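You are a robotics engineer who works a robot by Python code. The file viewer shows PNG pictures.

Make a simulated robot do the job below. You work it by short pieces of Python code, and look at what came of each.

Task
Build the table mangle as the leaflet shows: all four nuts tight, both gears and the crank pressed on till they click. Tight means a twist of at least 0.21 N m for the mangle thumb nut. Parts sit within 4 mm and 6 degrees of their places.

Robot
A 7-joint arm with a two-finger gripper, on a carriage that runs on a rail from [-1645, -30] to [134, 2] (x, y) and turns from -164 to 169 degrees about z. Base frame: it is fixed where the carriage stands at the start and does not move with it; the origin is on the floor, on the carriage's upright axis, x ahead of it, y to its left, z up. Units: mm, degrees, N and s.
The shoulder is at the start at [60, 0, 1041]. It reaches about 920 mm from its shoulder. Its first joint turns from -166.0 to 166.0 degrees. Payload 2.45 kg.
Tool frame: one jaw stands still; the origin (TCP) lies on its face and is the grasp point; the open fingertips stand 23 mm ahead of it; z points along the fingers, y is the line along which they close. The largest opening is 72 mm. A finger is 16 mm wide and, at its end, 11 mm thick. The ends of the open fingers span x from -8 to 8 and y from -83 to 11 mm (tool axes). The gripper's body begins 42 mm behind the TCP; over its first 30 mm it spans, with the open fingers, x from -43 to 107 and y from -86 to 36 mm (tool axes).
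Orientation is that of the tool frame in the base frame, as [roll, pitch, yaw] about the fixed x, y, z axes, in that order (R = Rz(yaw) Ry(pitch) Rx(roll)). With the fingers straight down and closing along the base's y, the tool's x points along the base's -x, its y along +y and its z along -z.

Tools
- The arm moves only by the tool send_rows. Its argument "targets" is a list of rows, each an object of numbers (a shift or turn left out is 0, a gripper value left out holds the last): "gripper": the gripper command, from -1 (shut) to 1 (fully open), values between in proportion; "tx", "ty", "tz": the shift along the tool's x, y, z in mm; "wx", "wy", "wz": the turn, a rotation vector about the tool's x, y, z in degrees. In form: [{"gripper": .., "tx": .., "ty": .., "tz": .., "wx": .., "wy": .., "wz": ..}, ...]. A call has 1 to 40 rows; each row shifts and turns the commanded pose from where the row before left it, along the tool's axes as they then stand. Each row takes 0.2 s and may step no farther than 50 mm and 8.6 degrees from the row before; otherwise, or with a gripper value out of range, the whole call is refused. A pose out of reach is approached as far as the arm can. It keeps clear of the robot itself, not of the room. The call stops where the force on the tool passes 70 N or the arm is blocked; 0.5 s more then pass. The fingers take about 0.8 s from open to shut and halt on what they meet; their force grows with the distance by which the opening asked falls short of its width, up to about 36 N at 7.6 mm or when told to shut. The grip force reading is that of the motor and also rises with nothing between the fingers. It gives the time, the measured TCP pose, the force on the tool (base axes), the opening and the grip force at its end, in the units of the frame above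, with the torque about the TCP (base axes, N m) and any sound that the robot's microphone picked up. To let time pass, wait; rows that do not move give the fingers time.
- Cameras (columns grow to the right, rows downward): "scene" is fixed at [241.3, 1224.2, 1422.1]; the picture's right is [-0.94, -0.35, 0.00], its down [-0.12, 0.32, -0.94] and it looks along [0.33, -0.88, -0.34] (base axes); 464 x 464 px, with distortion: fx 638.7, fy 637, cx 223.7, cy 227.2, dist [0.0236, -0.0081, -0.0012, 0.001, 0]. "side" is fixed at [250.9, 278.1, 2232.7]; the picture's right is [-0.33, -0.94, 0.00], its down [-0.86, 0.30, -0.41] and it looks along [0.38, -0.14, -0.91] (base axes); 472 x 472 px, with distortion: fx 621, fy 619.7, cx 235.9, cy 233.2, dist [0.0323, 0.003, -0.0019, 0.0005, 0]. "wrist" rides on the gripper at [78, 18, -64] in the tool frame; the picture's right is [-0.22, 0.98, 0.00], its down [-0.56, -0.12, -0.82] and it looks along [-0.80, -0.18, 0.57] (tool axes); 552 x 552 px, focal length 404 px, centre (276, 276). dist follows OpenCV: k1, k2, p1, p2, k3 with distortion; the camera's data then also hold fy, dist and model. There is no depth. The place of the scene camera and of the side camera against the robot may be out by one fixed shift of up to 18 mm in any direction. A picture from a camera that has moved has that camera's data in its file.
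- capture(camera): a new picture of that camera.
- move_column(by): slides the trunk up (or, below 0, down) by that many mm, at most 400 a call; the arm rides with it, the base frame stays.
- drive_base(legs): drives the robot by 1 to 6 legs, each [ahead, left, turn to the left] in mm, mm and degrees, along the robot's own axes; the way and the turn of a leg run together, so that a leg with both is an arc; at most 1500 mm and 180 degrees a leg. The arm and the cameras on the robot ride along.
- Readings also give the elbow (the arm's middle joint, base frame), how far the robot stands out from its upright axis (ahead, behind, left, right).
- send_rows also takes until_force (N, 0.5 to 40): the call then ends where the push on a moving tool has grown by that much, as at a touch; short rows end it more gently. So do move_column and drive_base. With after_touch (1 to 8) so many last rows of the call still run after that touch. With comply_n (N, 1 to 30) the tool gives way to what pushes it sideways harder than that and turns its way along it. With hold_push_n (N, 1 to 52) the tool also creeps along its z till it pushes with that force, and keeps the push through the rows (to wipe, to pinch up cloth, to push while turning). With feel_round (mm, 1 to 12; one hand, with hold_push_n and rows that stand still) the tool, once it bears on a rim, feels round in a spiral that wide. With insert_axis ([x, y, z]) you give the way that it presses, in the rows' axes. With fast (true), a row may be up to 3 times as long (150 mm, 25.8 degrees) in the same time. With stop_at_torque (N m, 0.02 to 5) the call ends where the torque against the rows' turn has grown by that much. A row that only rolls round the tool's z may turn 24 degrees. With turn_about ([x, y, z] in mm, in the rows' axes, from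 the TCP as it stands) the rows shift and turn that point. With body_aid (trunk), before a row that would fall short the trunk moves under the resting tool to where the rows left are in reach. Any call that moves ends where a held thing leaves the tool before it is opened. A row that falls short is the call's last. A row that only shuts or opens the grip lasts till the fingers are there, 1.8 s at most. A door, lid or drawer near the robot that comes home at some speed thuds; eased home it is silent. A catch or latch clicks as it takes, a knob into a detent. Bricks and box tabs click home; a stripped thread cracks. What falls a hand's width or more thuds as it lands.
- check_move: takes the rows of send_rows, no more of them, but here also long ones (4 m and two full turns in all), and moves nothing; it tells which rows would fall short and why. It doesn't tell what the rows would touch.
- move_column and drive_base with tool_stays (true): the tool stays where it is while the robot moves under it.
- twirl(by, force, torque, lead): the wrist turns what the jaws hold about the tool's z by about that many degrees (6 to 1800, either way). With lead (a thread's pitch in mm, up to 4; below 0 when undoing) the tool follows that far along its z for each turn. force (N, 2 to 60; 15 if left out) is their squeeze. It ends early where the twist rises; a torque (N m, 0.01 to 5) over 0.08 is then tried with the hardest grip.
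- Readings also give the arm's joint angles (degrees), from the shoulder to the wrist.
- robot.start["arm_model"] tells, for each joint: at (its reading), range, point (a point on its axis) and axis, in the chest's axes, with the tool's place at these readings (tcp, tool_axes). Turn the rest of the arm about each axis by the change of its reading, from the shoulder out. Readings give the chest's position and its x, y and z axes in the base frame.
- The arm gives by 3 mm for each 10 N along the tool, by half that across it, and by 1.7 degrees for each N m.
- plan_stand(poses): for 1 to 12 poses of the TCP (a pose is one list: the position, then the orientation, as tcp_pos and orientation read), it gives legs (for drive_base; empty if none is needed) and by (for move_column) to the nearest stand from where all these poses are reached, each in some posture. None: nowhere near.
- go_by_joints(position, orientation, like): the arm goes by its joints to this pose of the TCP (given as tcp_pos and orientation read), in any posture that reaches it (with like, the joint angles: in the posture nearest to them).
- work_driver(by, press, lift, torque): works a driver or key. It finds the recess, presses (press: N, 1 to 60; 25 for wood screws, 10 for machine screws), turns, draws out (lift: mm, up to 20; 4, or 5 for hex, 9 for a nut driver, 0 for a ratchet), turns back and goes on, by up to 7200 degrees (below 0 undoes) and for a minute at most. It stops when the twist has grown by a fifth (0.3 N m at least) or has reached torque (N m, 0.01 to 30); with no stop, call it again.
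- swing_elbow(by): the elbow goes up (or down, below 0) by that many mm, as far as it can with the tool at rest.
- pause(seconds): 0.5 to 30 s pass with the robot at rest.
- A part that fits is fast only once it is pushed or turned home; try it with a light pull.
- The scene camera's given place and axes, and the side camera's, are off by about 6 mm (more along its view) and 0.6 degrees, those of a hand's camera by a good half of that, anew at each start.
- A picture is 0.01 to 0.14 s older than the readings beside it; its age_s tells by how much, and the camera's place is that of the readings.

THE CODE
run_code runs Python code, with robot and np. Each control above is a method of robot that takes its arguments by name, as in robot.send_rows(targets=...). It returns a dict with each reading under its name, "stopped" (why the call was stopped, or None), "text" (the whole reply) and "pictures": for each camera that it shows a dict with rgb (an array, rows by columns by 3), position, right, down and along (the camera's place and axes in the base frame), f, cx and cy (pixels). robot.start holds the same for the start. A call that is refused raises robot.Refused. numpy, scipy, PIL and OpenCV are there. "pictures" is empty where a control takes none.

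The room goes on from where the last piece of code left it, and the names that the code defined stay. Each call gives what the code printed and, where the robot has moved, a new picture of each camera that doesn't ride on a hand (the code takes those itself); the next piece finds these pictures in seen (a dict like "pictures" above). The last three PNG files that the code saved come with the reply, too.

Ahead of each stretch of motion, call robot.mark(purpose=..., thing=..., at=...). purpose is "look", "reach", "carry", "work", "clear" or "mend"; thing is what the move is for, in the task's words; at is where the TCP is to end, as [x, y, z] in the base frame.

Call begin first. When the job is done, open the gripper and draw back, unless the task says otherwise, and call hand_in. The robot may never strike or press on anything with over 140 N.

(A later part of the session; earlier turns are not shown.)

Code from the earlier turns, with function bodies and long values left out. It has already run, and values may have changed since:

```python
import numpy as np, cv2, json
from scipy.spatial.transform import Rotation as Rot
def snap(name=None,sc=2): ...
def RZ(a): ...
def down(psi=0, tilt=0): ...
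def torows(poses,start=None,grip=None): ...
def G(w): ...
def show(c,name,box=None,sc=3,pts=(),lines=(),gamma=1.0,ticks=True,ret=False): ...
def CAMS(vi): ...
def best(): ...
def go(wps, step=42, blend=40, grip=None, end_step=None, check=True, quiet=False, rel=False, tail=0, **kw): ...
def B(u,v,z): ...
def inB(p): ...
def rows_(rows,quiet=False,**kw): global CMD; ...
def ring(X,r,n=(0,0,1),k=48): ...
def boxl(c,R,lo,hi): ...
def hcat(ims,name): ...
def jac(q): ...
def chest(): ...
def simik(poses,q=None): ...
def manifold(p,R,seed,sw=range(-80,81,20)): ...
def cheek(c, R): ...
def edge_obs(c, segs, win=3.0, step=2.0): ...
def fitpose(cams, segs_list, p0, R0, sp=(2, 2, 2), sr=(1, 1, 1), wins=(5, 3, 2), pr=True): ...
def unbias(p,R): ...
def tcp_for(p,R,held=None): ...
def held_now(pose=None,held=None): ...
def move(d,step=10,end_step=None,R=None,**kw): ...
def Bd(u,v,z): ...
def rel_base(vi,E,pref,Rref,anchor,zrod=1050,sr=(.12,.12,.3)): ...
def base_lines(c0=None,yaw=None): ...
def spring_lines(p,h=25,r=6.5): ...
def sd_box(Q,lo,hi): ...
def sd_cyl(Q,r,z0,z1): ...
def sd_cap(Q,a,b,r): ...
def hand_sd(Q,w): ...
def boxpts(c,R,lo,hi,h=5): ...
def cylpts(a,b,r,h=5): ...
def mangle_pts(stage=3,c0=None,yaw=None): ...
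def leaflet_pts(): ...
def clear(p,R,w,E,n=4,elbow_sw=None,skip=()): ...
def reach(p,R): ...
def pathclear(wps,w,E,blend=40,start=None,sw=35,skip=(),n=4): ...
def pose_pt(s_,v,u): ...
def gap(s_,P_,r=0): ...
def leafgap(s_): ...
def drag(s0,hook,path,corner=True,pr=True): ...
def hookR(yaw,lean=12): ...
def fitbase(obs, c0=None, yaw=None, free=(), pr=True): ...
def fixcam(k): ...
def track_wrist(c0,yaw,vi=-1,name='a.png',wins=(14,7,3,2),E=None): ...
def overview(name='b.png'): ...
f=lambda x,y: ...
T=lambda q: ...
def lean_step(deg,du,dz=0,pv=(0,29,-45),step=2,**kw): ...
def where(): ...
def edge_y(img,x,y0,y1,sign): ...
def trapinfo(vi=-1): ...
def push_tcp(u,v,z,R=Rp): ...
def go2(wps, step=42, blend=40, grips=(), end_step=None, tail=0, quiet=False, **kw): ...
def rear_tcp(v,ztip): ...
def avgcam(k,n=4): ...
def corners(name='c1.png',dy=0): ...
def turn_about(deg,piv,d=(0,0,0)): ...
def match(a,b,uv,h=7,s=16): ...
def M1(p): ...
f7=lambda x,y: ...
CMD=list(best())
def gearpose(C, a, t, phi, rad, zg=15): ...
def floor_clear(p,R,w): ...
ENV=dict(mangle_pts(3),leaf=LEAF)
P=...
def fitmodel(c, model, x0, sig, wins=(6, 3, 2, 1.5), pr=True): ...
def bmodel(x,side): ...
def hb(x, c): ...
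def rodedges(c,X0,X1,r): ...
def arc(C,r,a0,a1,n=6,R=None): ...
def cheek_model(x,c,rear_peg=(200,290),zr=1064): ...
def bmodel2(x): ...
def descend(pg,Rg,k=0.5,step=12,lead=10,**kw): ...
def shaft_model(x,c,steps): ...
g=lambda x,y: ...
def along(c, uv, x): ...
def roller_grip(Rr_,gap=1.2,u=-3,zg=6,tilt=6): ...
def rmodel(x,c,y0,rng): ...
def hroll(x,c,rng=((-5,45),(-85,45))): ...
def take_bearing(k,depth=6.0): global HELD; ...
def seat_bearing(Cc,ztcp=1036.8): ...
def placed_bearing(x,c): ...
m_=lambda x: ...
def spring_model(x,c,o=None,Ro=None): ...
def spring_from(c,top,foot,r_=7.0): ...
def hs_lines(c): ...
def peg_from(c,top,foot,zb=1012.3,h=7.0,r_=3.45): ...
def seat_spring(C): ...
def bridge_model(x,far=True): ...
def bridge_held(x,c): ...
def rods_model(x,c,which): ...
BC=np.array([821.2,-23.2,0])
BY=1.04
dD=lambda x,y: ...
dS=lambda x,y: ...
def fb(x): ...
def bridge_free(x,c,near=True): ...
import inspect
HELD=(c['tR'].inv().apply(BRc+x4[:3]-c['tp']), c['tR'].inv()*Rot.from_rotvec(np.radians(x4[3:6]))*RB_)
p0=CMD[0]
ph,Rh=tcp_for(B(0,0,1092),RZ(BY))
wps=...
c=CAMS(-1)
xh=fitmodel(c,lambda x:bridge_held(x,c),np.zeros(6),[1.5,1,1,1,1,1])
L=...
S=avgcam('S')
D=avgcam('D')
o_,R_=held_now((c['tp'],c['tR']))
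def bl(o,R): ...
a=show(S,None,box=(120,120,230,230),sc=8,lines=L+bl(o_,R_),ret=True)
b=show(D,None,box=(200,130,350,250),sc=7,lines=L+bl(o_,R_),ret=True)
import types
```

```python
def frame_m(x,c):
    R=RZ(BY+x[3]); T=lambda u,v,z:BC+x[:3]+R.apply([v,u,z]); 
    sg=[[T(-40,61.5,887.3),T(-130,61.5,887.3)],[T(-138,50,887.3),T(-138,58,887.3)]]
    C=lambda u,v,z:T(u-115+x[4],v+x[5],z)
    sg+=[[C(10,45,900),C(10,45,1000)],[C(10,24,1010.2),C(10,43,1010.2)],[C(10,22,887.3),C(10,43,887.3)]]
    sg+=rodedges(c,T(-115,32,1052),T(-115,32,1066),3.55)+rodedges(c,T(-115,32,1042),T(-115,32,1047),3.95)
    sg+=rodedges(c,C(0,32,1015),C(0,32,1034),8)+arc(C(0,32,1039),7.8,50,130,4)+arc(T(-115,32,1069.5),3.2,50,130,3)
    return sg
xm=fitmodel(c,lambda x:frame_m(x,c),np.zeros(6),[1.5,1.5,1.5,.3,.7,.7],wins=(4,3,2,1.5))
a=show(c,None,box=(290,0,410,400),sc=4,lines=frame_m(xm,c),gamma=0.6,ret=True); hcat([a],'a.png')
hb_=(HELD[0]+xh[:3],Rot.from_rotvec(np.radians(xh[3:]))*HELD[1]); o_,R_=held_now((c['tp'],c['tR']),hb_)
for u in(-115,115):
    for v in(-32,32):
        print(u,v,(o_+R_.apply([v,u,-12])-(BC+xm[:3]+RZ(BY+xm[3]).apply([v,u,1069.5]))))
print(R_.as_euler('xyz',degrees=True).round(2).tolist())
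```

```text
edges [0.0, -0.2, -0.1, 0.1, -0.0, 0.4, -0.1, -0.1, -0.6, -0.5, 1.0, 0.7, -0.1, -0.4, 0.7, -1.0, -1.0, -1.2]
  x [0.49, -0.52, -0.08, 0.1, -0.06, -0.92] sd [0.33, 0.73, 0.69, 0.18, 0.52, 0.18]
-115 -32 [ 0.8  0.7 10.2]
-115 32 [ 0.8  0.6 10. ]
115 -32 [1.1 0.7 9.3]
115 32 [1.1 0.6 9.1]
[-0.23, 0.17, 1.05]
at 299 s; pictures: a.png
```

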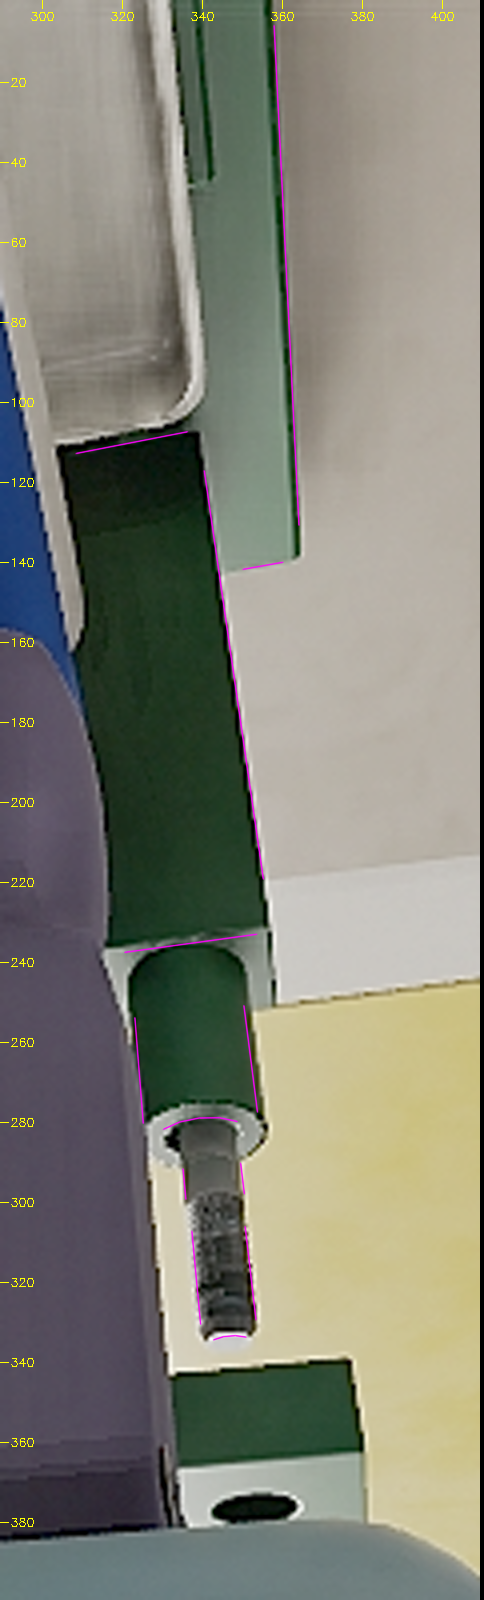

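```python
p_,R0=best()
Rn=Rot.from_rotvec(np.radians([0.2,-0.1,0]))*R0
t1=p_+[-0.9,-0.6,-5]; t2=t1+[0,0,-37]
robot.mark(purpose='carry',thing='bridge',at=t2.tolist())
r=go([(t1,Rn),(t2,Rn)],step=6,blend=3,end_step=2,rel=True,until_force=6)
c=snap(); c=CAMS(-1)
xh2=fitmodel(c,lambda x:bridge_held(x,c),xh,[1.5,1,1,1,1,1]); show(c,'a.png',sc=2,lines=bridge_held(xh2,c),gamma=0.7)
print(held_now((c['tp'],c['tR']),hb_)[0])
```

```text
t 301.1 F [-0.1, -0.3, -5.1] T [-0.05, -0.11, 0.02] w 31.7 gf 35.8 q [-1.6, 50.4, -8.1, 61.6, -16.9, 82.0, 59.4] stop stopped in row 8: the force on the tool changed by as much as was asked; the commanded pose now lies on the row's line, as far along as the tool got
   > stopped in row 8: the force on the tool changed by as much as was asked; the commanded pose now lies on the row's line, as far along as the tool got
   at [ 838.3  -23.1 1068.3] cmd [ 836.7  -24.1 1068.3] dev [1.6 1.  0. ] [-0.24, 0.33, 0.02]
   to aim [ 0.1  0.9 11.7] [-0.13, 0.25, -0.06] rows 8
view 110
  edges [0.0, -0.0, 0.0, 0.1, -0.0, -0.1, -0.1, -0.4, -0.0, -0.1, -0.1, -0.1, -0.0, 0.0, 0.0, 0.1, -0.1, 0.2, -0.2, -0.1, -0.2, -0.3, 0.3, 0.1, -0.2, -0.5, 0.1, 0.3, 0.1]
  x [0.18, -0.04, -0.02, 0.37, -0.12, 0.02] sd [0.63, 0.08, 0.15, 0.14, 0.13, 0.07]
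[ 821.9  -22.6 1060.8]
at 301 s; pictures: scene, side, a.png
```

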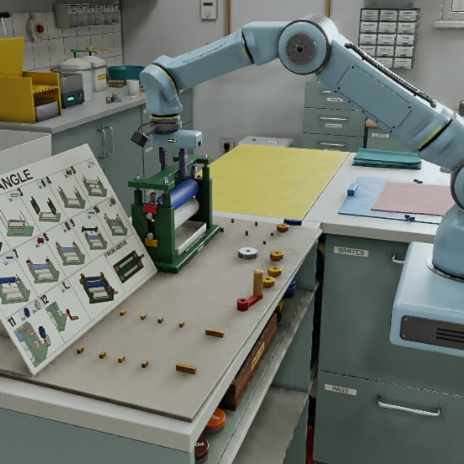

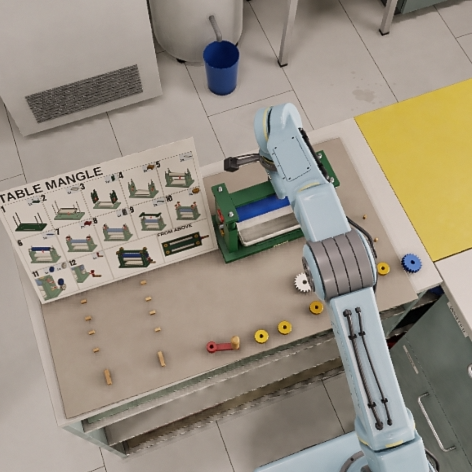

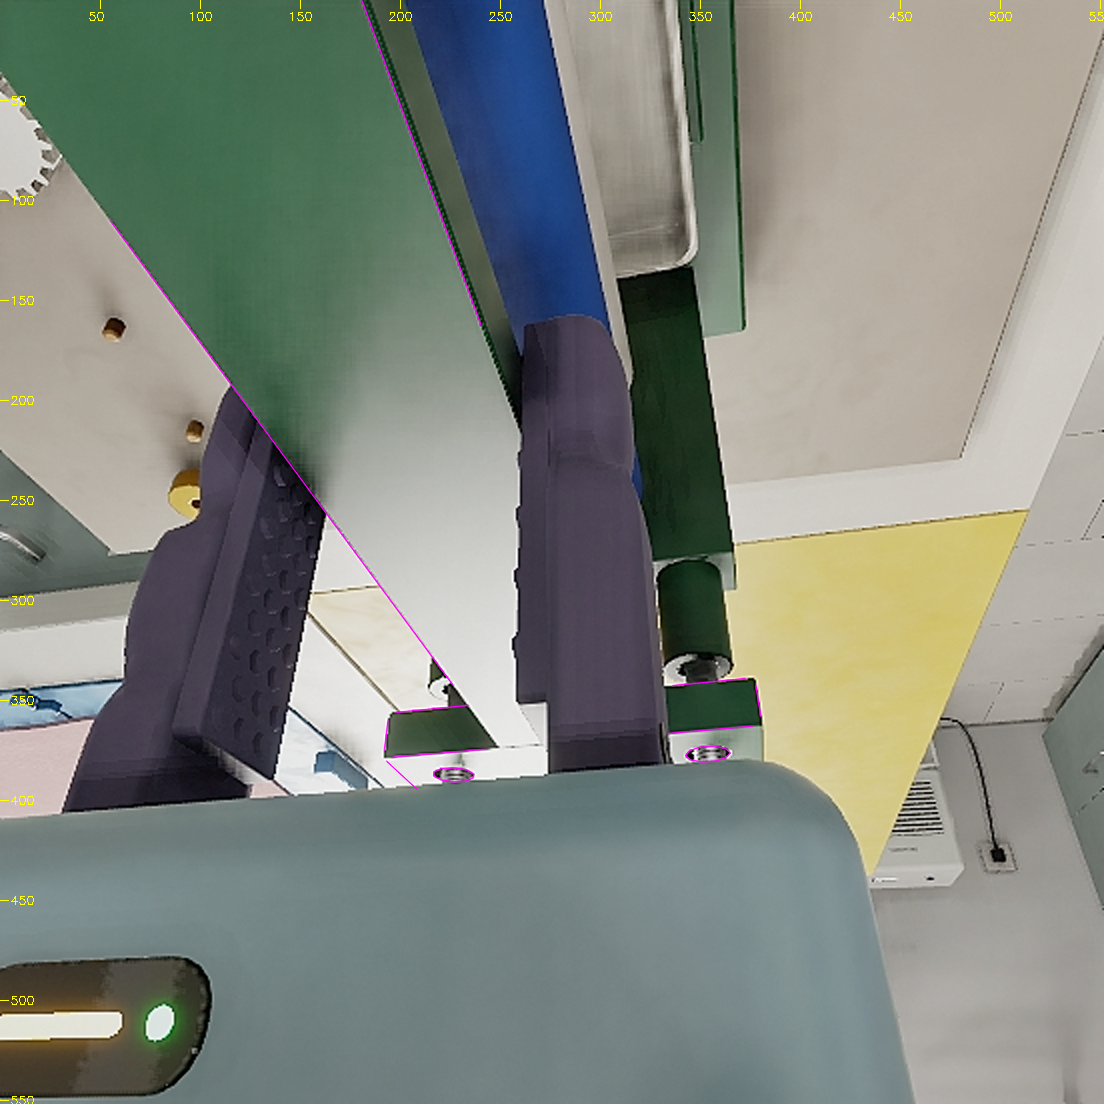

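```python
hb_=(HELD[0]+xh2[:3],Rot.from_rotvec(np.radians(xh2[3:]))*HELD[1]); o_,R_=held_now((c['tp'],c['tR']),hb_)
def frame_m2(x,c):
    R=RZ(BY+x[3]); T=lambda u,v,z:BC+x[:3]+R.apply([v,u,z]); 
    sg=[[T(-40,61.5,887.3),T(-130,61.5,887.3)],[T(-138,50,887.3),T(-138,58,887.3)]]
    C=lambda u,v,z:T(u-115+x[4],v+x[5],z)
    sg+=[[C(10,45,900),C(10,45,1000)],[C(10,26,1010.2),C(10,43,1010.2)],[C(10,24,887.3),C(10,43,887.3)]]
    sg+=rodedges(c,C(0,32,1015),C(0,32,1034),8)[:2]
    return sg
xm2=fitmodel(c,lambda x:frame_m2(x,c),xm,[1.5,1.5,1.5,.1,.1,.1],wins=(4,3,2,1.5))
for u in(-115,115):
    for v in(-32,32):
        print(u,v,(o_+R_.apply([v,u,-12])-(BC+xm2[:3]+RZ(BY+xm2[3]).apply([v,u,1049]))))
L=[]
for v in(-32,32): L+=rodedges(c,o_+R_.apply([v,-115,-22]),o_+R_.apply([v,-115,8]),3.6)+[ring(o_+R_.apply([v,-115,0]),5.25)]
a=show(c,None,box=(325,300,390,385),sc=10,gamma=0.7,ret=True); b=show(c,None,box=(195,320,260,400),sc=10,gamma=0.7,ret=True); hcat([a,b],'a.png')
a=show(c,None,box=(325,300,390,385),sc=10,gamma=0.7,lines=L,ret=True); b=show(c,None,box=(195,320,260,400),sc=10,lines=L,gamma=0.7,ret=True); hcat([a,b],'b.png')
S=avgcam('S'); D=avgcam('D')
a=show(S,None,box=(120,140,230,230),sc=8,ret=True); b=show(D,None,box=(200,140,350,250),sc=7,ret=True); hcat([a,b],'c.png')
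```

```text
edges [0.1, -0.3, -0.1, -0.0, 0.1, -0.9, 1.0]
  x [1.1, 0.01, 0.42, 0.11, -0.05, -0.93] sd [0.19, 0.72, 0.71, 0.09, 0.1, 0.09]
-115 -32 [-0.7  0.6  0.1]
-115 32 [-0.7  0.5 -0.6]
115 -32 [-0.3  0.6 -0.5]
115 32 [-0.3  0.5 -1.2]
at 301 s; pictures: a.png, b.png, c.png
```

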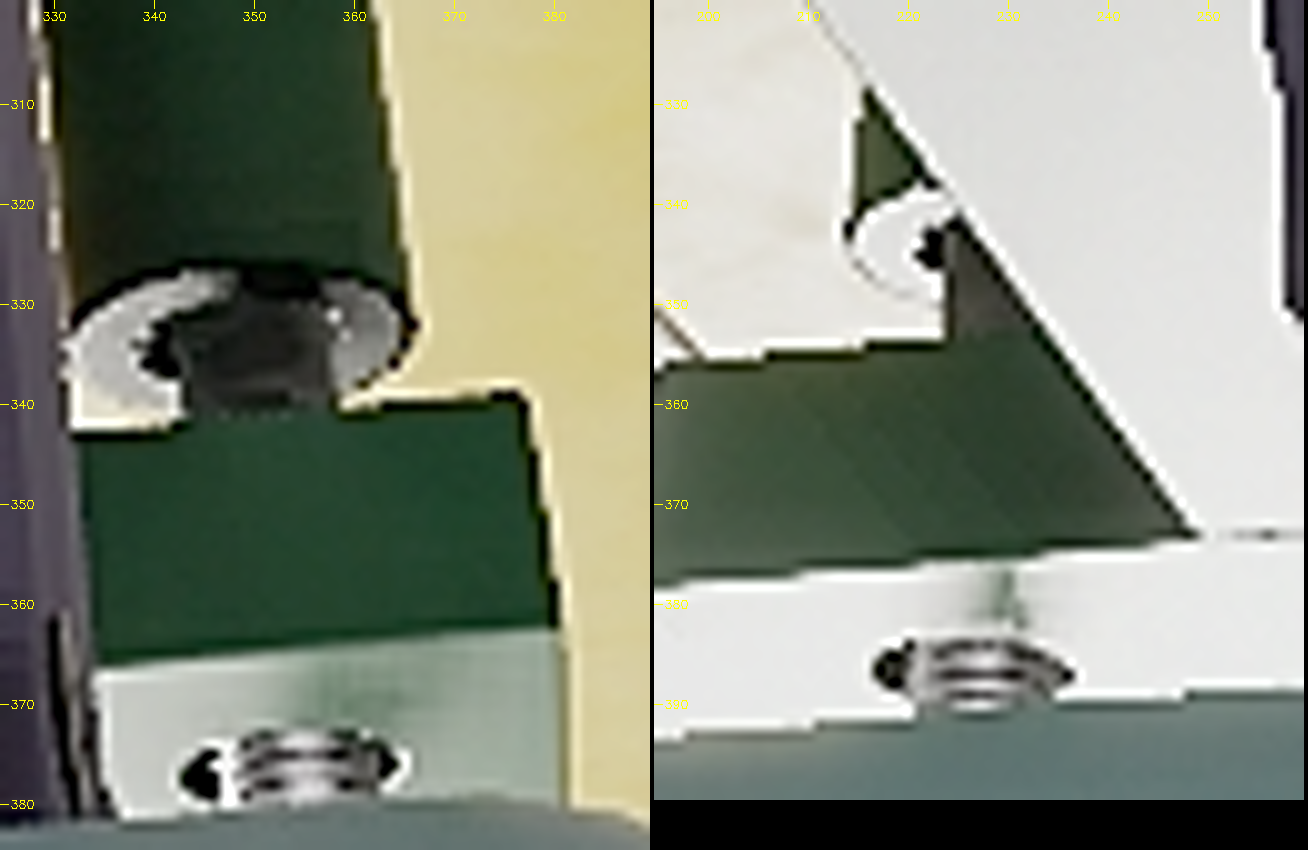

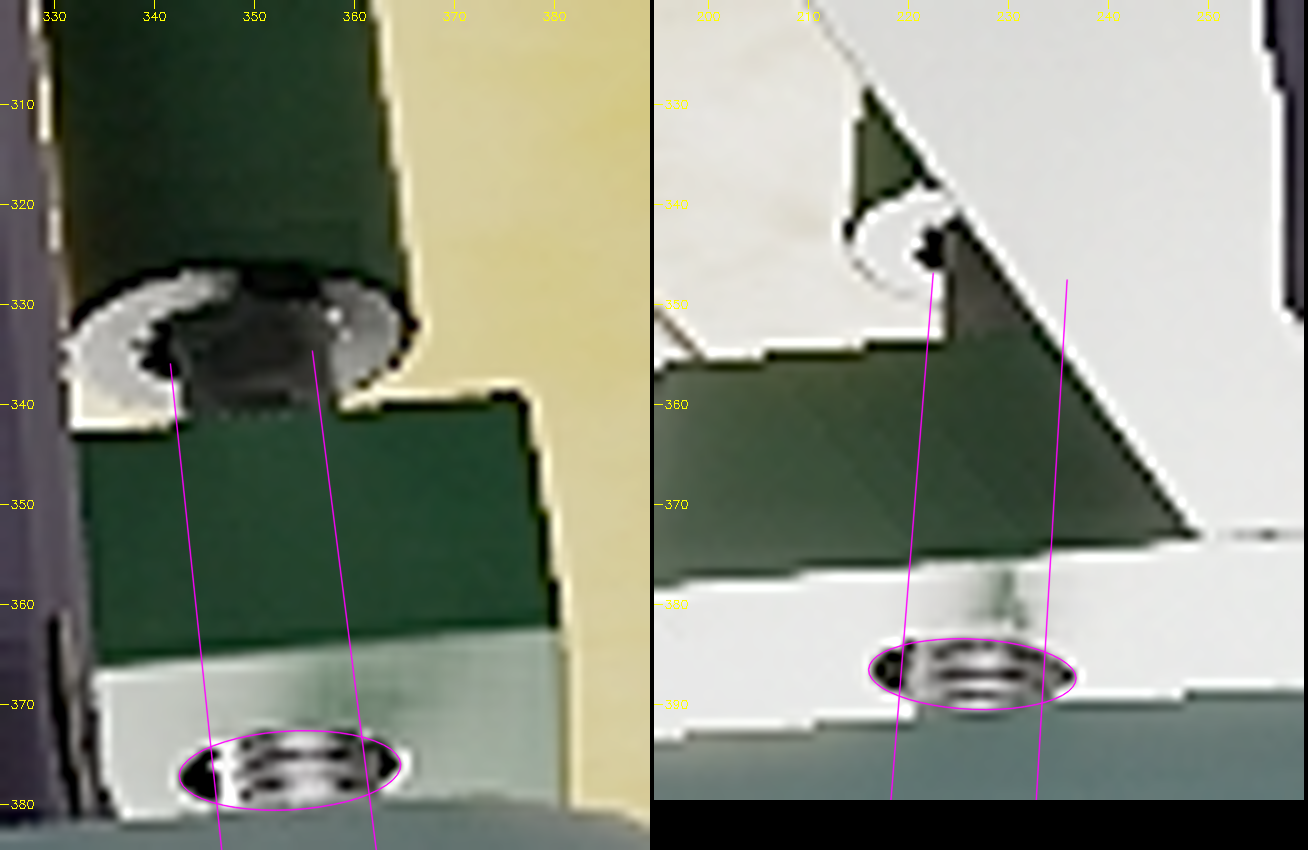

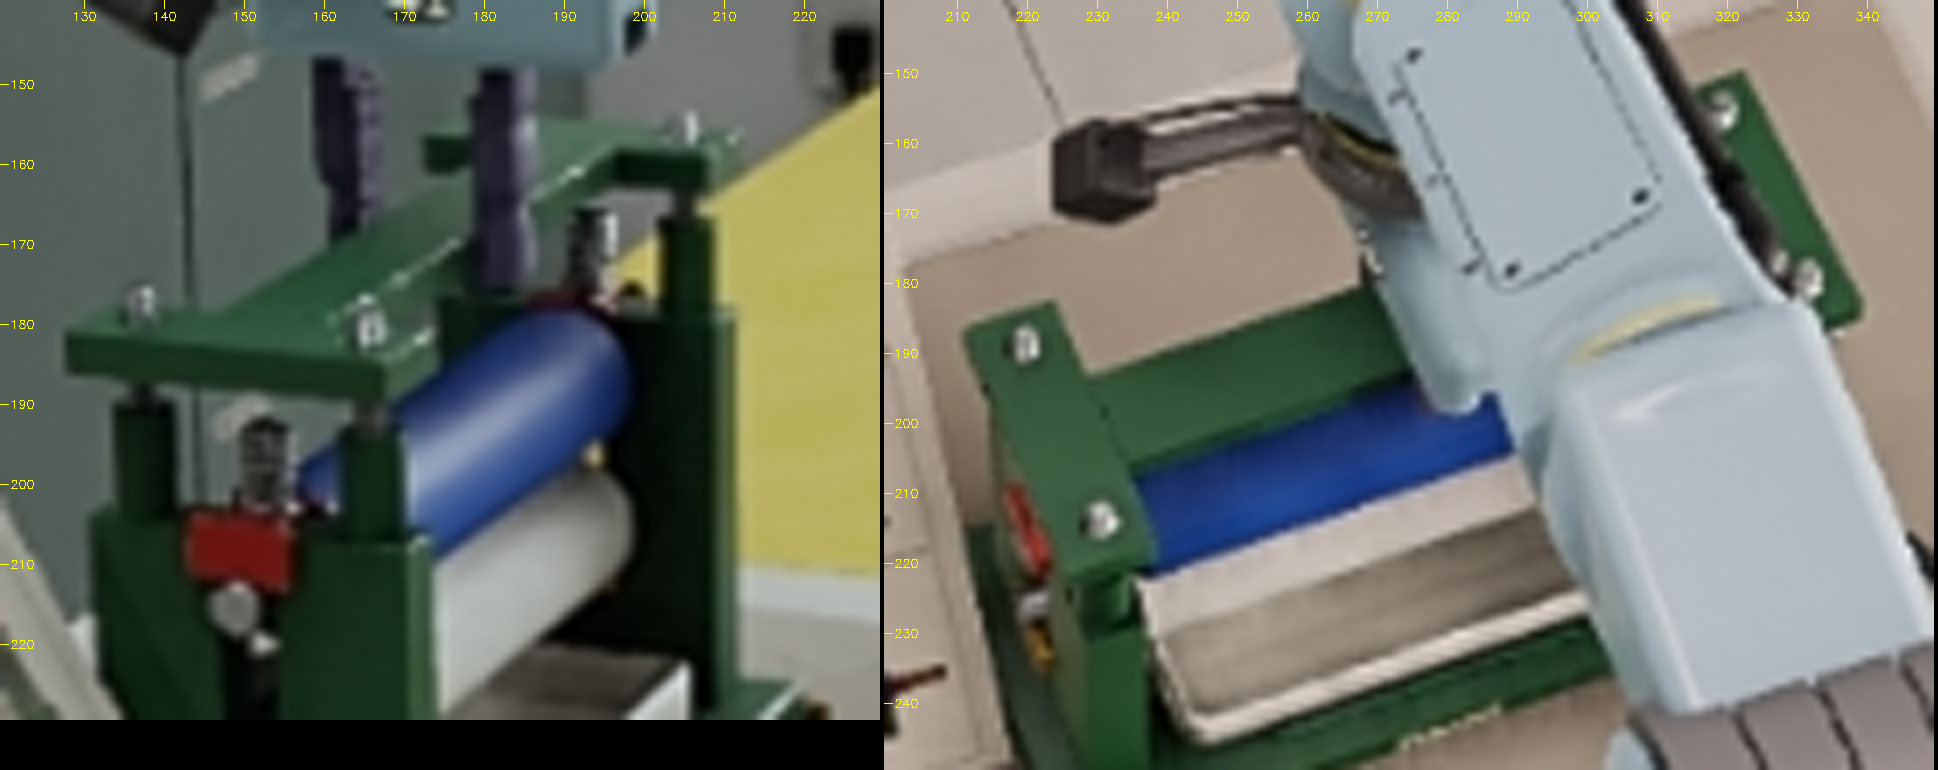

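```python
p_,R0=CMD
t1=p_+[0.6,-0.7,-0.3]; t2=t1+[0,0,-13]
r=go([(t1,R0),(t2,R0)],step=3,blend=0.5,end_step=1.5,until_force=9)
c=snap(); c=CAMS(-1)
xh2=fitmodel(c,lambda x:bridge_held(x,c),xh2,[1.5,1,1,1,1,1]); show(c,'a.png',sc=2,lines=bridge_held(xh2,c),gamma=0.7)
print(held_now((c['tp'],c['tR']),hb_)[0])
S=avgcam('S'); show(S,'b.png',box=(120,140,230,230),sc=8)
```

```text
t 302.2 F [-0.5, -0.1, -5.8] T [-0.01, -0.04, -0.04] w 31.7 gf 35.9 q [-1.5, 50.4, -8.1, 61.7, -16.7, 81.7, 59.4] stop stopped in row 3: the force on the tool changed by as much as was asked; the commanded pose now lies on the row's line, as far along as the tool got
   > stopped in row 3: the force on the tool changed by as much as was asked; the commanded pose now lies on the row's line, as far along as the tool got
   at [ 837.9  -22.6 1066.8] cmd [ 837.3  -24.8 1066.8] dev [0.6 2.2 0. ] [-0.1, 0.24, 0.06]
   to aim [ 0.6  2.2 11.9] [-0.1, 0.24, 0.06] rows 5
view 111
  edges [0.0, -0.0, -0.0, 0.1, 0.1, 0.1, -0.1, -0.5, 0.2, -0.3, -0.2, -0.3, -0.0, 0.1, -0.2, -0.0, 0.9, 0.1, -0.2, -0.3, -0.0, 0.4, 0.5, -0.0, -0.2, -0.5, 1.1, 0.3, 0.4]
  x [0.34, -0.02, -0.06, 0.46, -0.17, 0.0] sd [0.66, 0.08, 0.16, 0.14, 0.14, 0.08]
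[ 821.5  -22.1 1059.4]
at 302 s; pictures: scene, side, a.png, b.png
```

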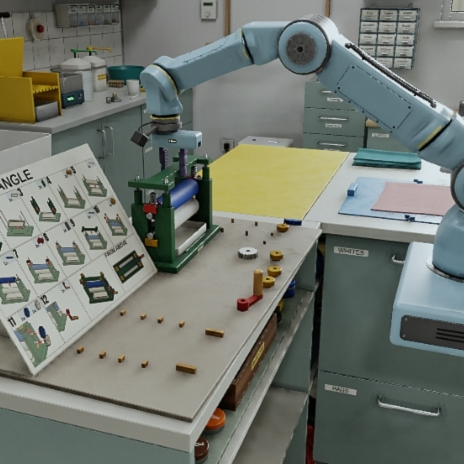

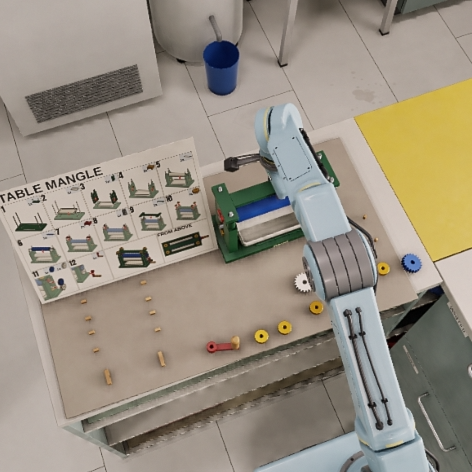

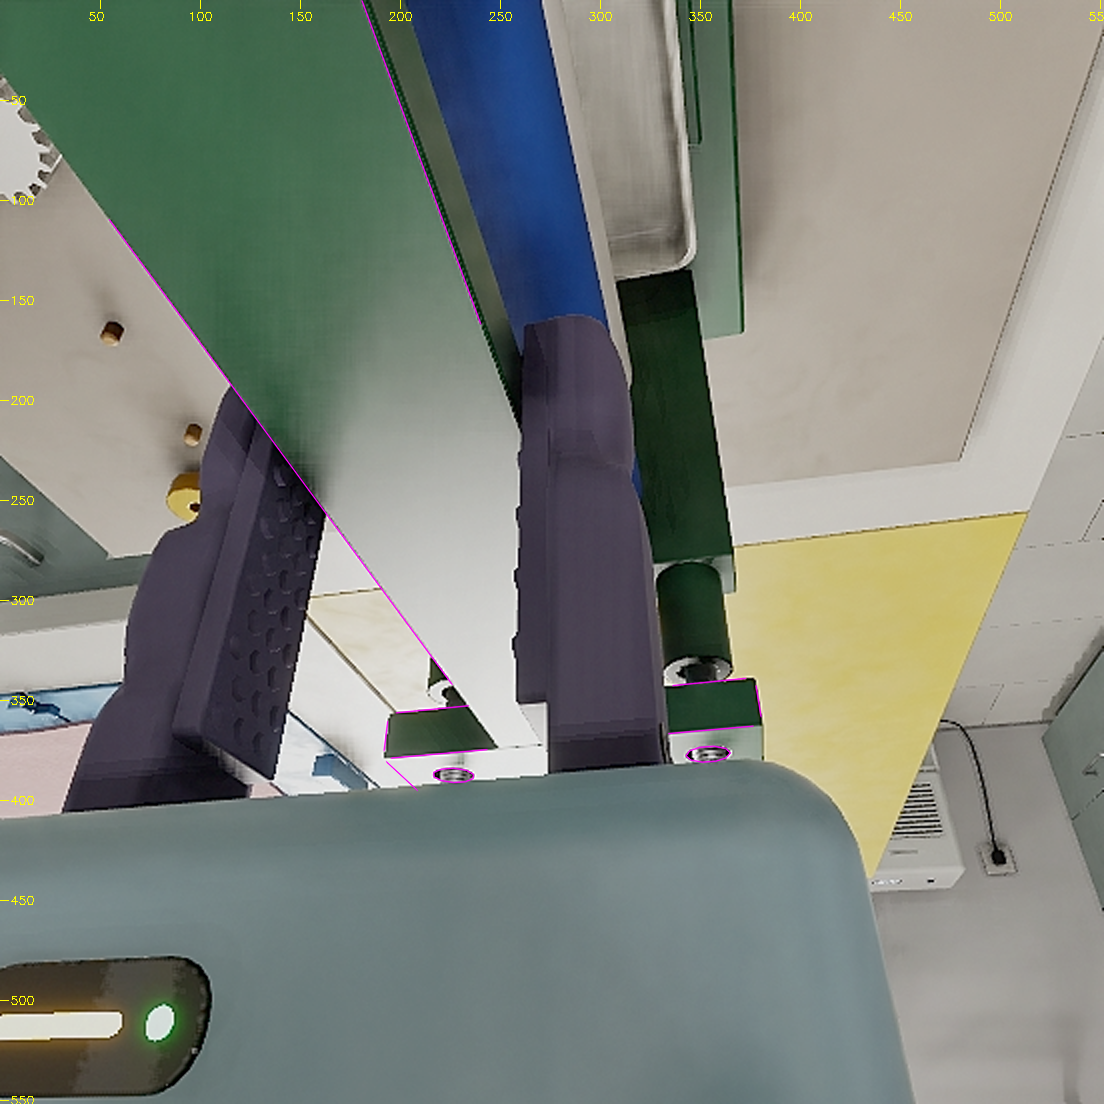

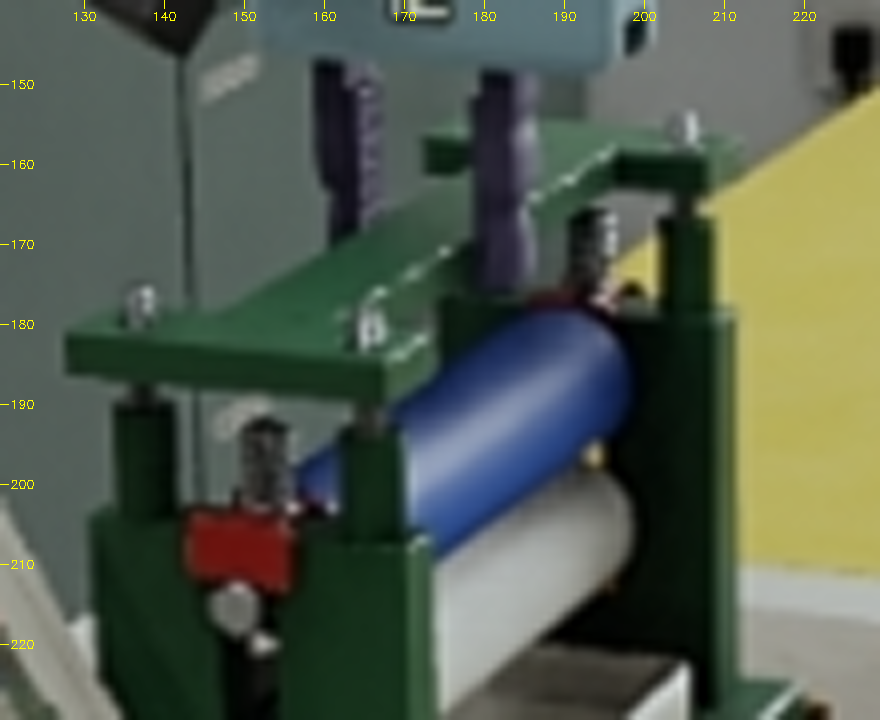

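```python
p_,R0=CMD
t1=p_+[0.2,-1.4,0]; t2=t1+[0,0,-12]
rows=torows([(t1,R0)]+[(t1+[0,0,-z],R0) for z in(1,4,7,9.5,12)],start=tuple(CMD))
r=rows_(rows,until_force=10)
c=snap(); c=CAMS(-1)
xh2=fitmodel(c,lambda x:bridge_held(x,c),xh2,[1.5,1,1,1,1,1]); show(c,'a.png',sc=2,lines=bridge_held(xh2,c),gamma=0.7)
print(held_now((c['tp'],c['tR']),hb_)[0])
S=avgcam('S'); show(S,'b.png',box=(120,140,230,230),sc=8)
```

```text
t 303.8 F [0.2, 1.6, -4.0] T [0.09, -0.12, 0.1] w 31.7 gf 36.0 q [-1.4, 51.0, -8.0, 62.4, -16.0, 79.9, 59.8] stop None
   at [ 837.9  -24.7 1056.5] cmd [ 837.5  -26.2 1054.8] dev [0.4 1.5 1.6] [-0.13, 0.14, 0.25]
view 112
  edges [0.0, 0.0, -0.1, 0.0, 0.1, 0.1, -0.2, -0.5, -0.3, -0.1, -0.1, -0.2, -0.1, -0.0, -0.5, 0.3, 0.3, 0.5, -0.2, 0.1, -0.0, 0.3, 0.8, 0.4, 0.4, -0.4, 0.3, 0.4, 0.4]
  x [0.46, -0.03, -0.06, 0.44, -0.22, -0.02] sd [0.68, 0.08, 0.16, 0.14, 0.14, 0.08]
[ 821.5  -24.3 1049. ]
at 304 s; pictures: scene, side, a.png, b.png
```

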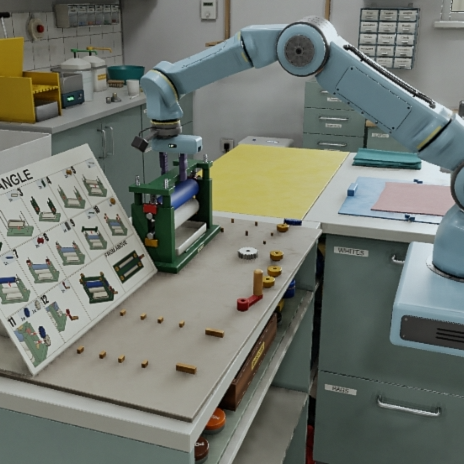

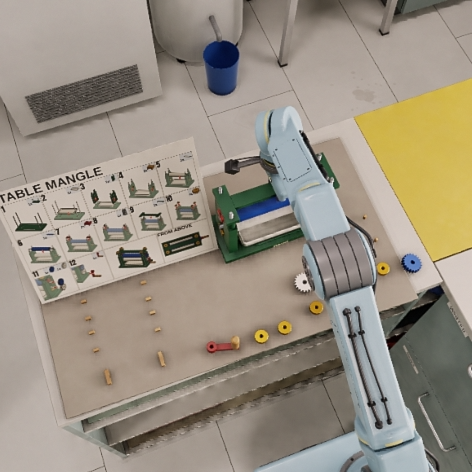

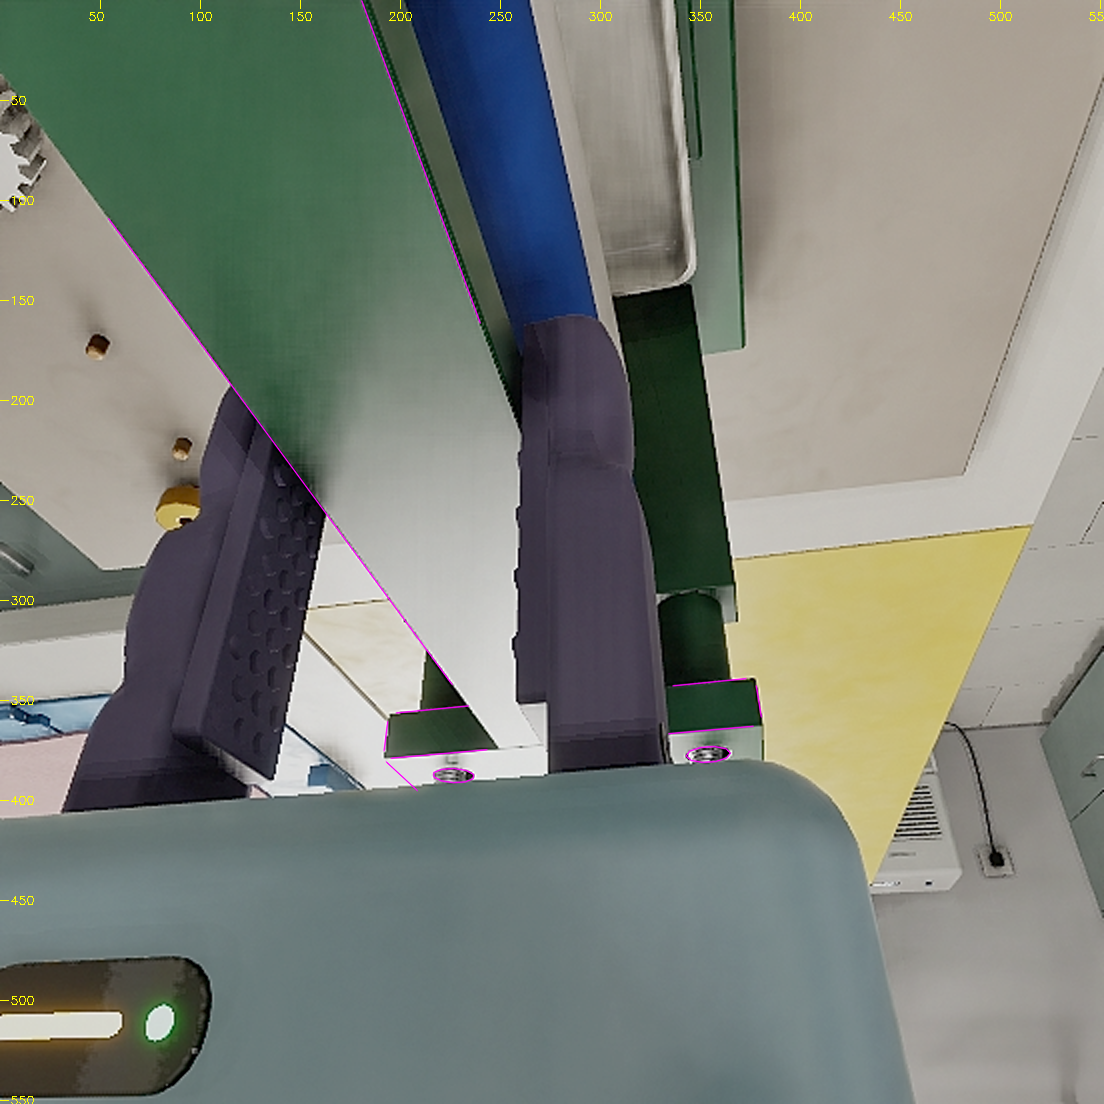

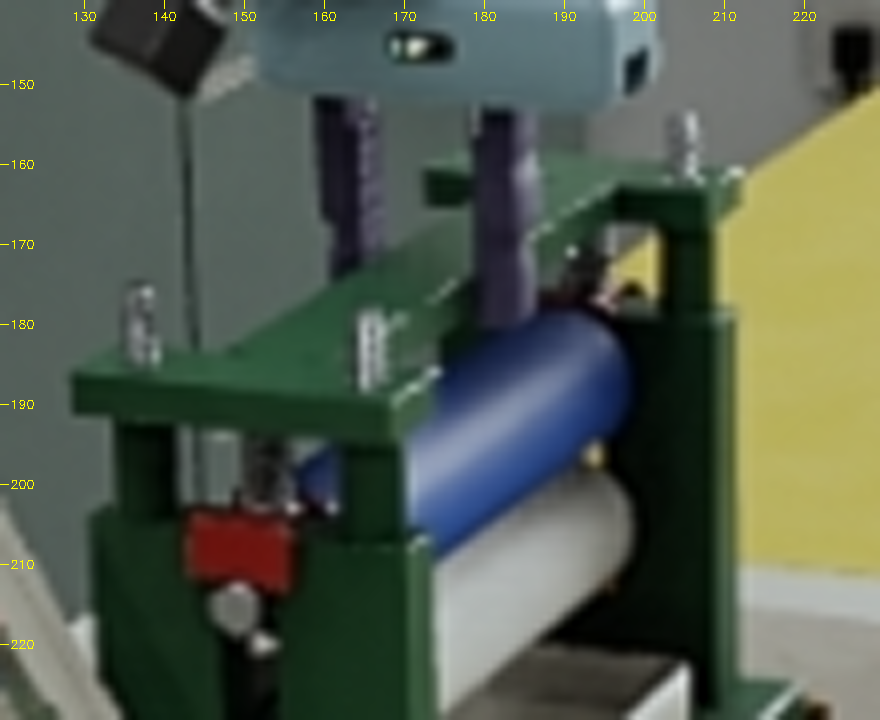

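```python
r=rows_([dict(tz=1.3,tx=0.3),dict(tz=1.3)],until_force=7)
c=snap(); c=CAMS(-1); print(held_now((c['tp'],c['tR']),hb_)[0])
print(P)
c9=CAMS(109); show(c9,'a.png',box=(325,275,365,345),sc=16,gamma=0.6)
```

```text
t 304.4 F [1.0, 1.4, 1.3] T [-0.02, -0.28, 0.04] w 31.7 gf 35.7 q [-1.4, 50.8, -8.0, 62.7, -15.8, 79.3, 60.0] stop None
   at [ 838.2  -24.9 1056. ] cmd [ 837.5  -25.9 1052.2] dev [0.7 1.  3.7] [-0.17, -0.18, 0.18]
view 113
[ 821.8  -24.4 1048.4]
{'y1': array([637.2, 127.5, 869.5]), 'y2': array([632.6, 187.4, 869.5]), 'r1': array([648.9,  63.7, 869.5]), 'r2': array([ 572.6, -123.4,  869.5]), 's1': array([ 550.5, -198.8,  869.5]), 's2': array([704. , 178.3, 869.5]), 'n1': array([564.3, 101.7, 869.5]), 'n2': array([566.6,  42.6, 869.5]), 'n3': array([585.1, -41. , 869.5]), 'n4': array([ 620.3, -221.6,  869.5]), 'gw': array([649.6, -40.5, 869.5]), 'handle': array([566. , 158.7, 869.5]), 'hub': array([578.5, 209.3, 869.5])}
at 304 s; pictures: scene, side, a.png
```

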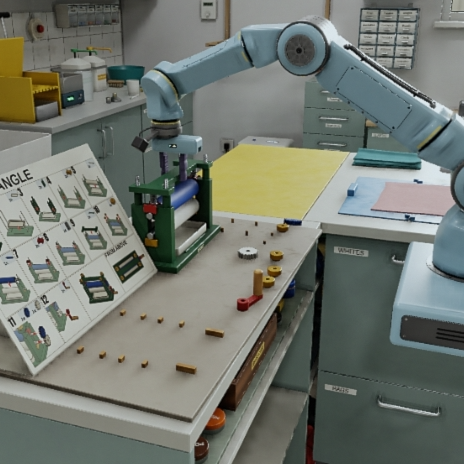

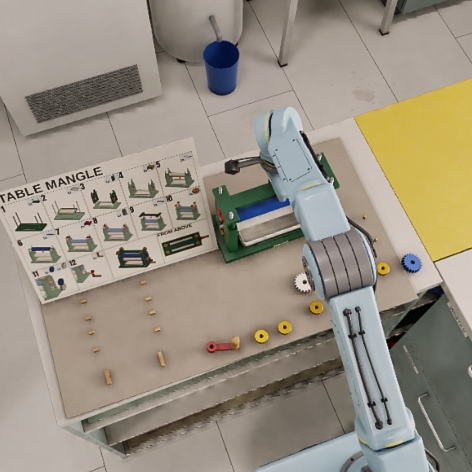

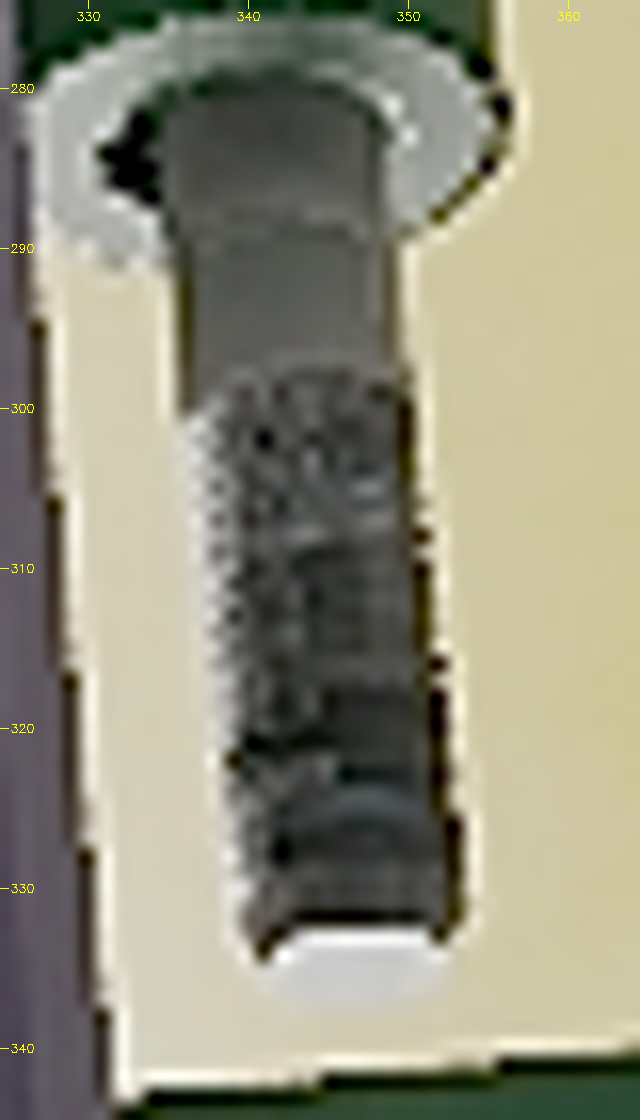

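```python
ZB=1049.0
ENV['bridge']=np.vstack([boxpts(B(0,0,0),RZ(BY),(-15.75,-100,ZB-12),(15.75,100,ZB)),boxpts(B(0,0,0),RZ(BY),(-45,100,ZB-12),(45,130,ZB)),boxpts(B(0,0,0),RZ(BY),(-45,-130,ZB-12),(45,-100,ZB))])
LOOSE={k:cylpts(P[k],P[k]+[0,0,15.5],15.7) for k in('n1','n2','n3','n4')}; LOOSE['gw']=cylpts(P['gw'],P['gw']+[0,0,12.5],25)
R1=down(0); pn=P['n3']+[0,0,26]+R1.apply([0,17.5,0]); hov=pn+[0,0,42]
p_,R0=CMD; pb=best()[0]
wps=[(np.r_[p_[0]+1.5,pb[1],1075],R0),(np.r_[p_[0]-10,pb[1],1105],R0),(np.r_[700,-24,1100],down(-45)),(hov+[0,0,50],R1),(hov,R1)]
pathclear(wps,44,dict(ENV,**LOOSE),blend=40,n=7)
robot.mark(purpose='clear',thing='bridge',at=wps[1][0].tolist())
r=rows_([dict(gripper=G(44),tz=-1.5,ty=0.7)])
robot.mark(purpose='reach',thing='thumb nut',at=hov.tolist())
r=go(wps,step=42,blend=40)
c=snap(); c=CAMS(-1); show(c,'a.png',sc=2,lines=[ring(P['n3']+[0,0,15.5],15.5)])
S=avgcam('S'); D=avgcam('D')
a=show(S,None,box=(120,140,240,280),sc=7,ret=True); b=show(D,None,box=(200,140,350,270),sc=7,ret=True); hcat([a,b],'b.png')
```

```text
clear [(0, ('fix', 'bridge'), np.float64(0.0)), (11, ('mov', 'bridge'), np.float64(0.02)), (20, ('fix', 'rollB'), np.float64(0.0)), (26, ('mov', 'rollB'), np.float64(0.0)), (30, ('fix', 'n3'), np.float64(1.0)), (31, ('mov', 'n3'), np.float64(1.0)), (40, ('cam', 'rodL'), np.float64(0.0))] reach 670
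t 305.1 F [0.1, 0.4, 0.2] T [0.0, -0.02, 0.01] w 43.3 gf 0.1 q [-1.2, 51.0, -7.9, 62.5, -15.8, 79.8, 59.6] stop None
   at [ 838.2  -25.7 1055.5] cmd [ 838.2  -25.9 1053.7] dev [-0.   0.1  1.8] [0.1, 0.19, 0.16]
t 309.0 F [0.6, 0.4, -0.5] T [-0.01, 0.0, -0.02] w 43.3 gf 0.1 q [9.4, 34.7, 7.5, 127.5, -19.3, 21.5, 4.4] stop None
   at [585.8 -21.9 939. ] cmd [585.1 -23.5 937.5] dev [0.7 1.6 1.5] [-0.05, -0.03, 0.12]
   to aim [0.7 1.6 1.5] [-0.05, -0.03, 0.13] rows 17
view 114
at 309 s; pictures: scene, side, a.png, b.png
```

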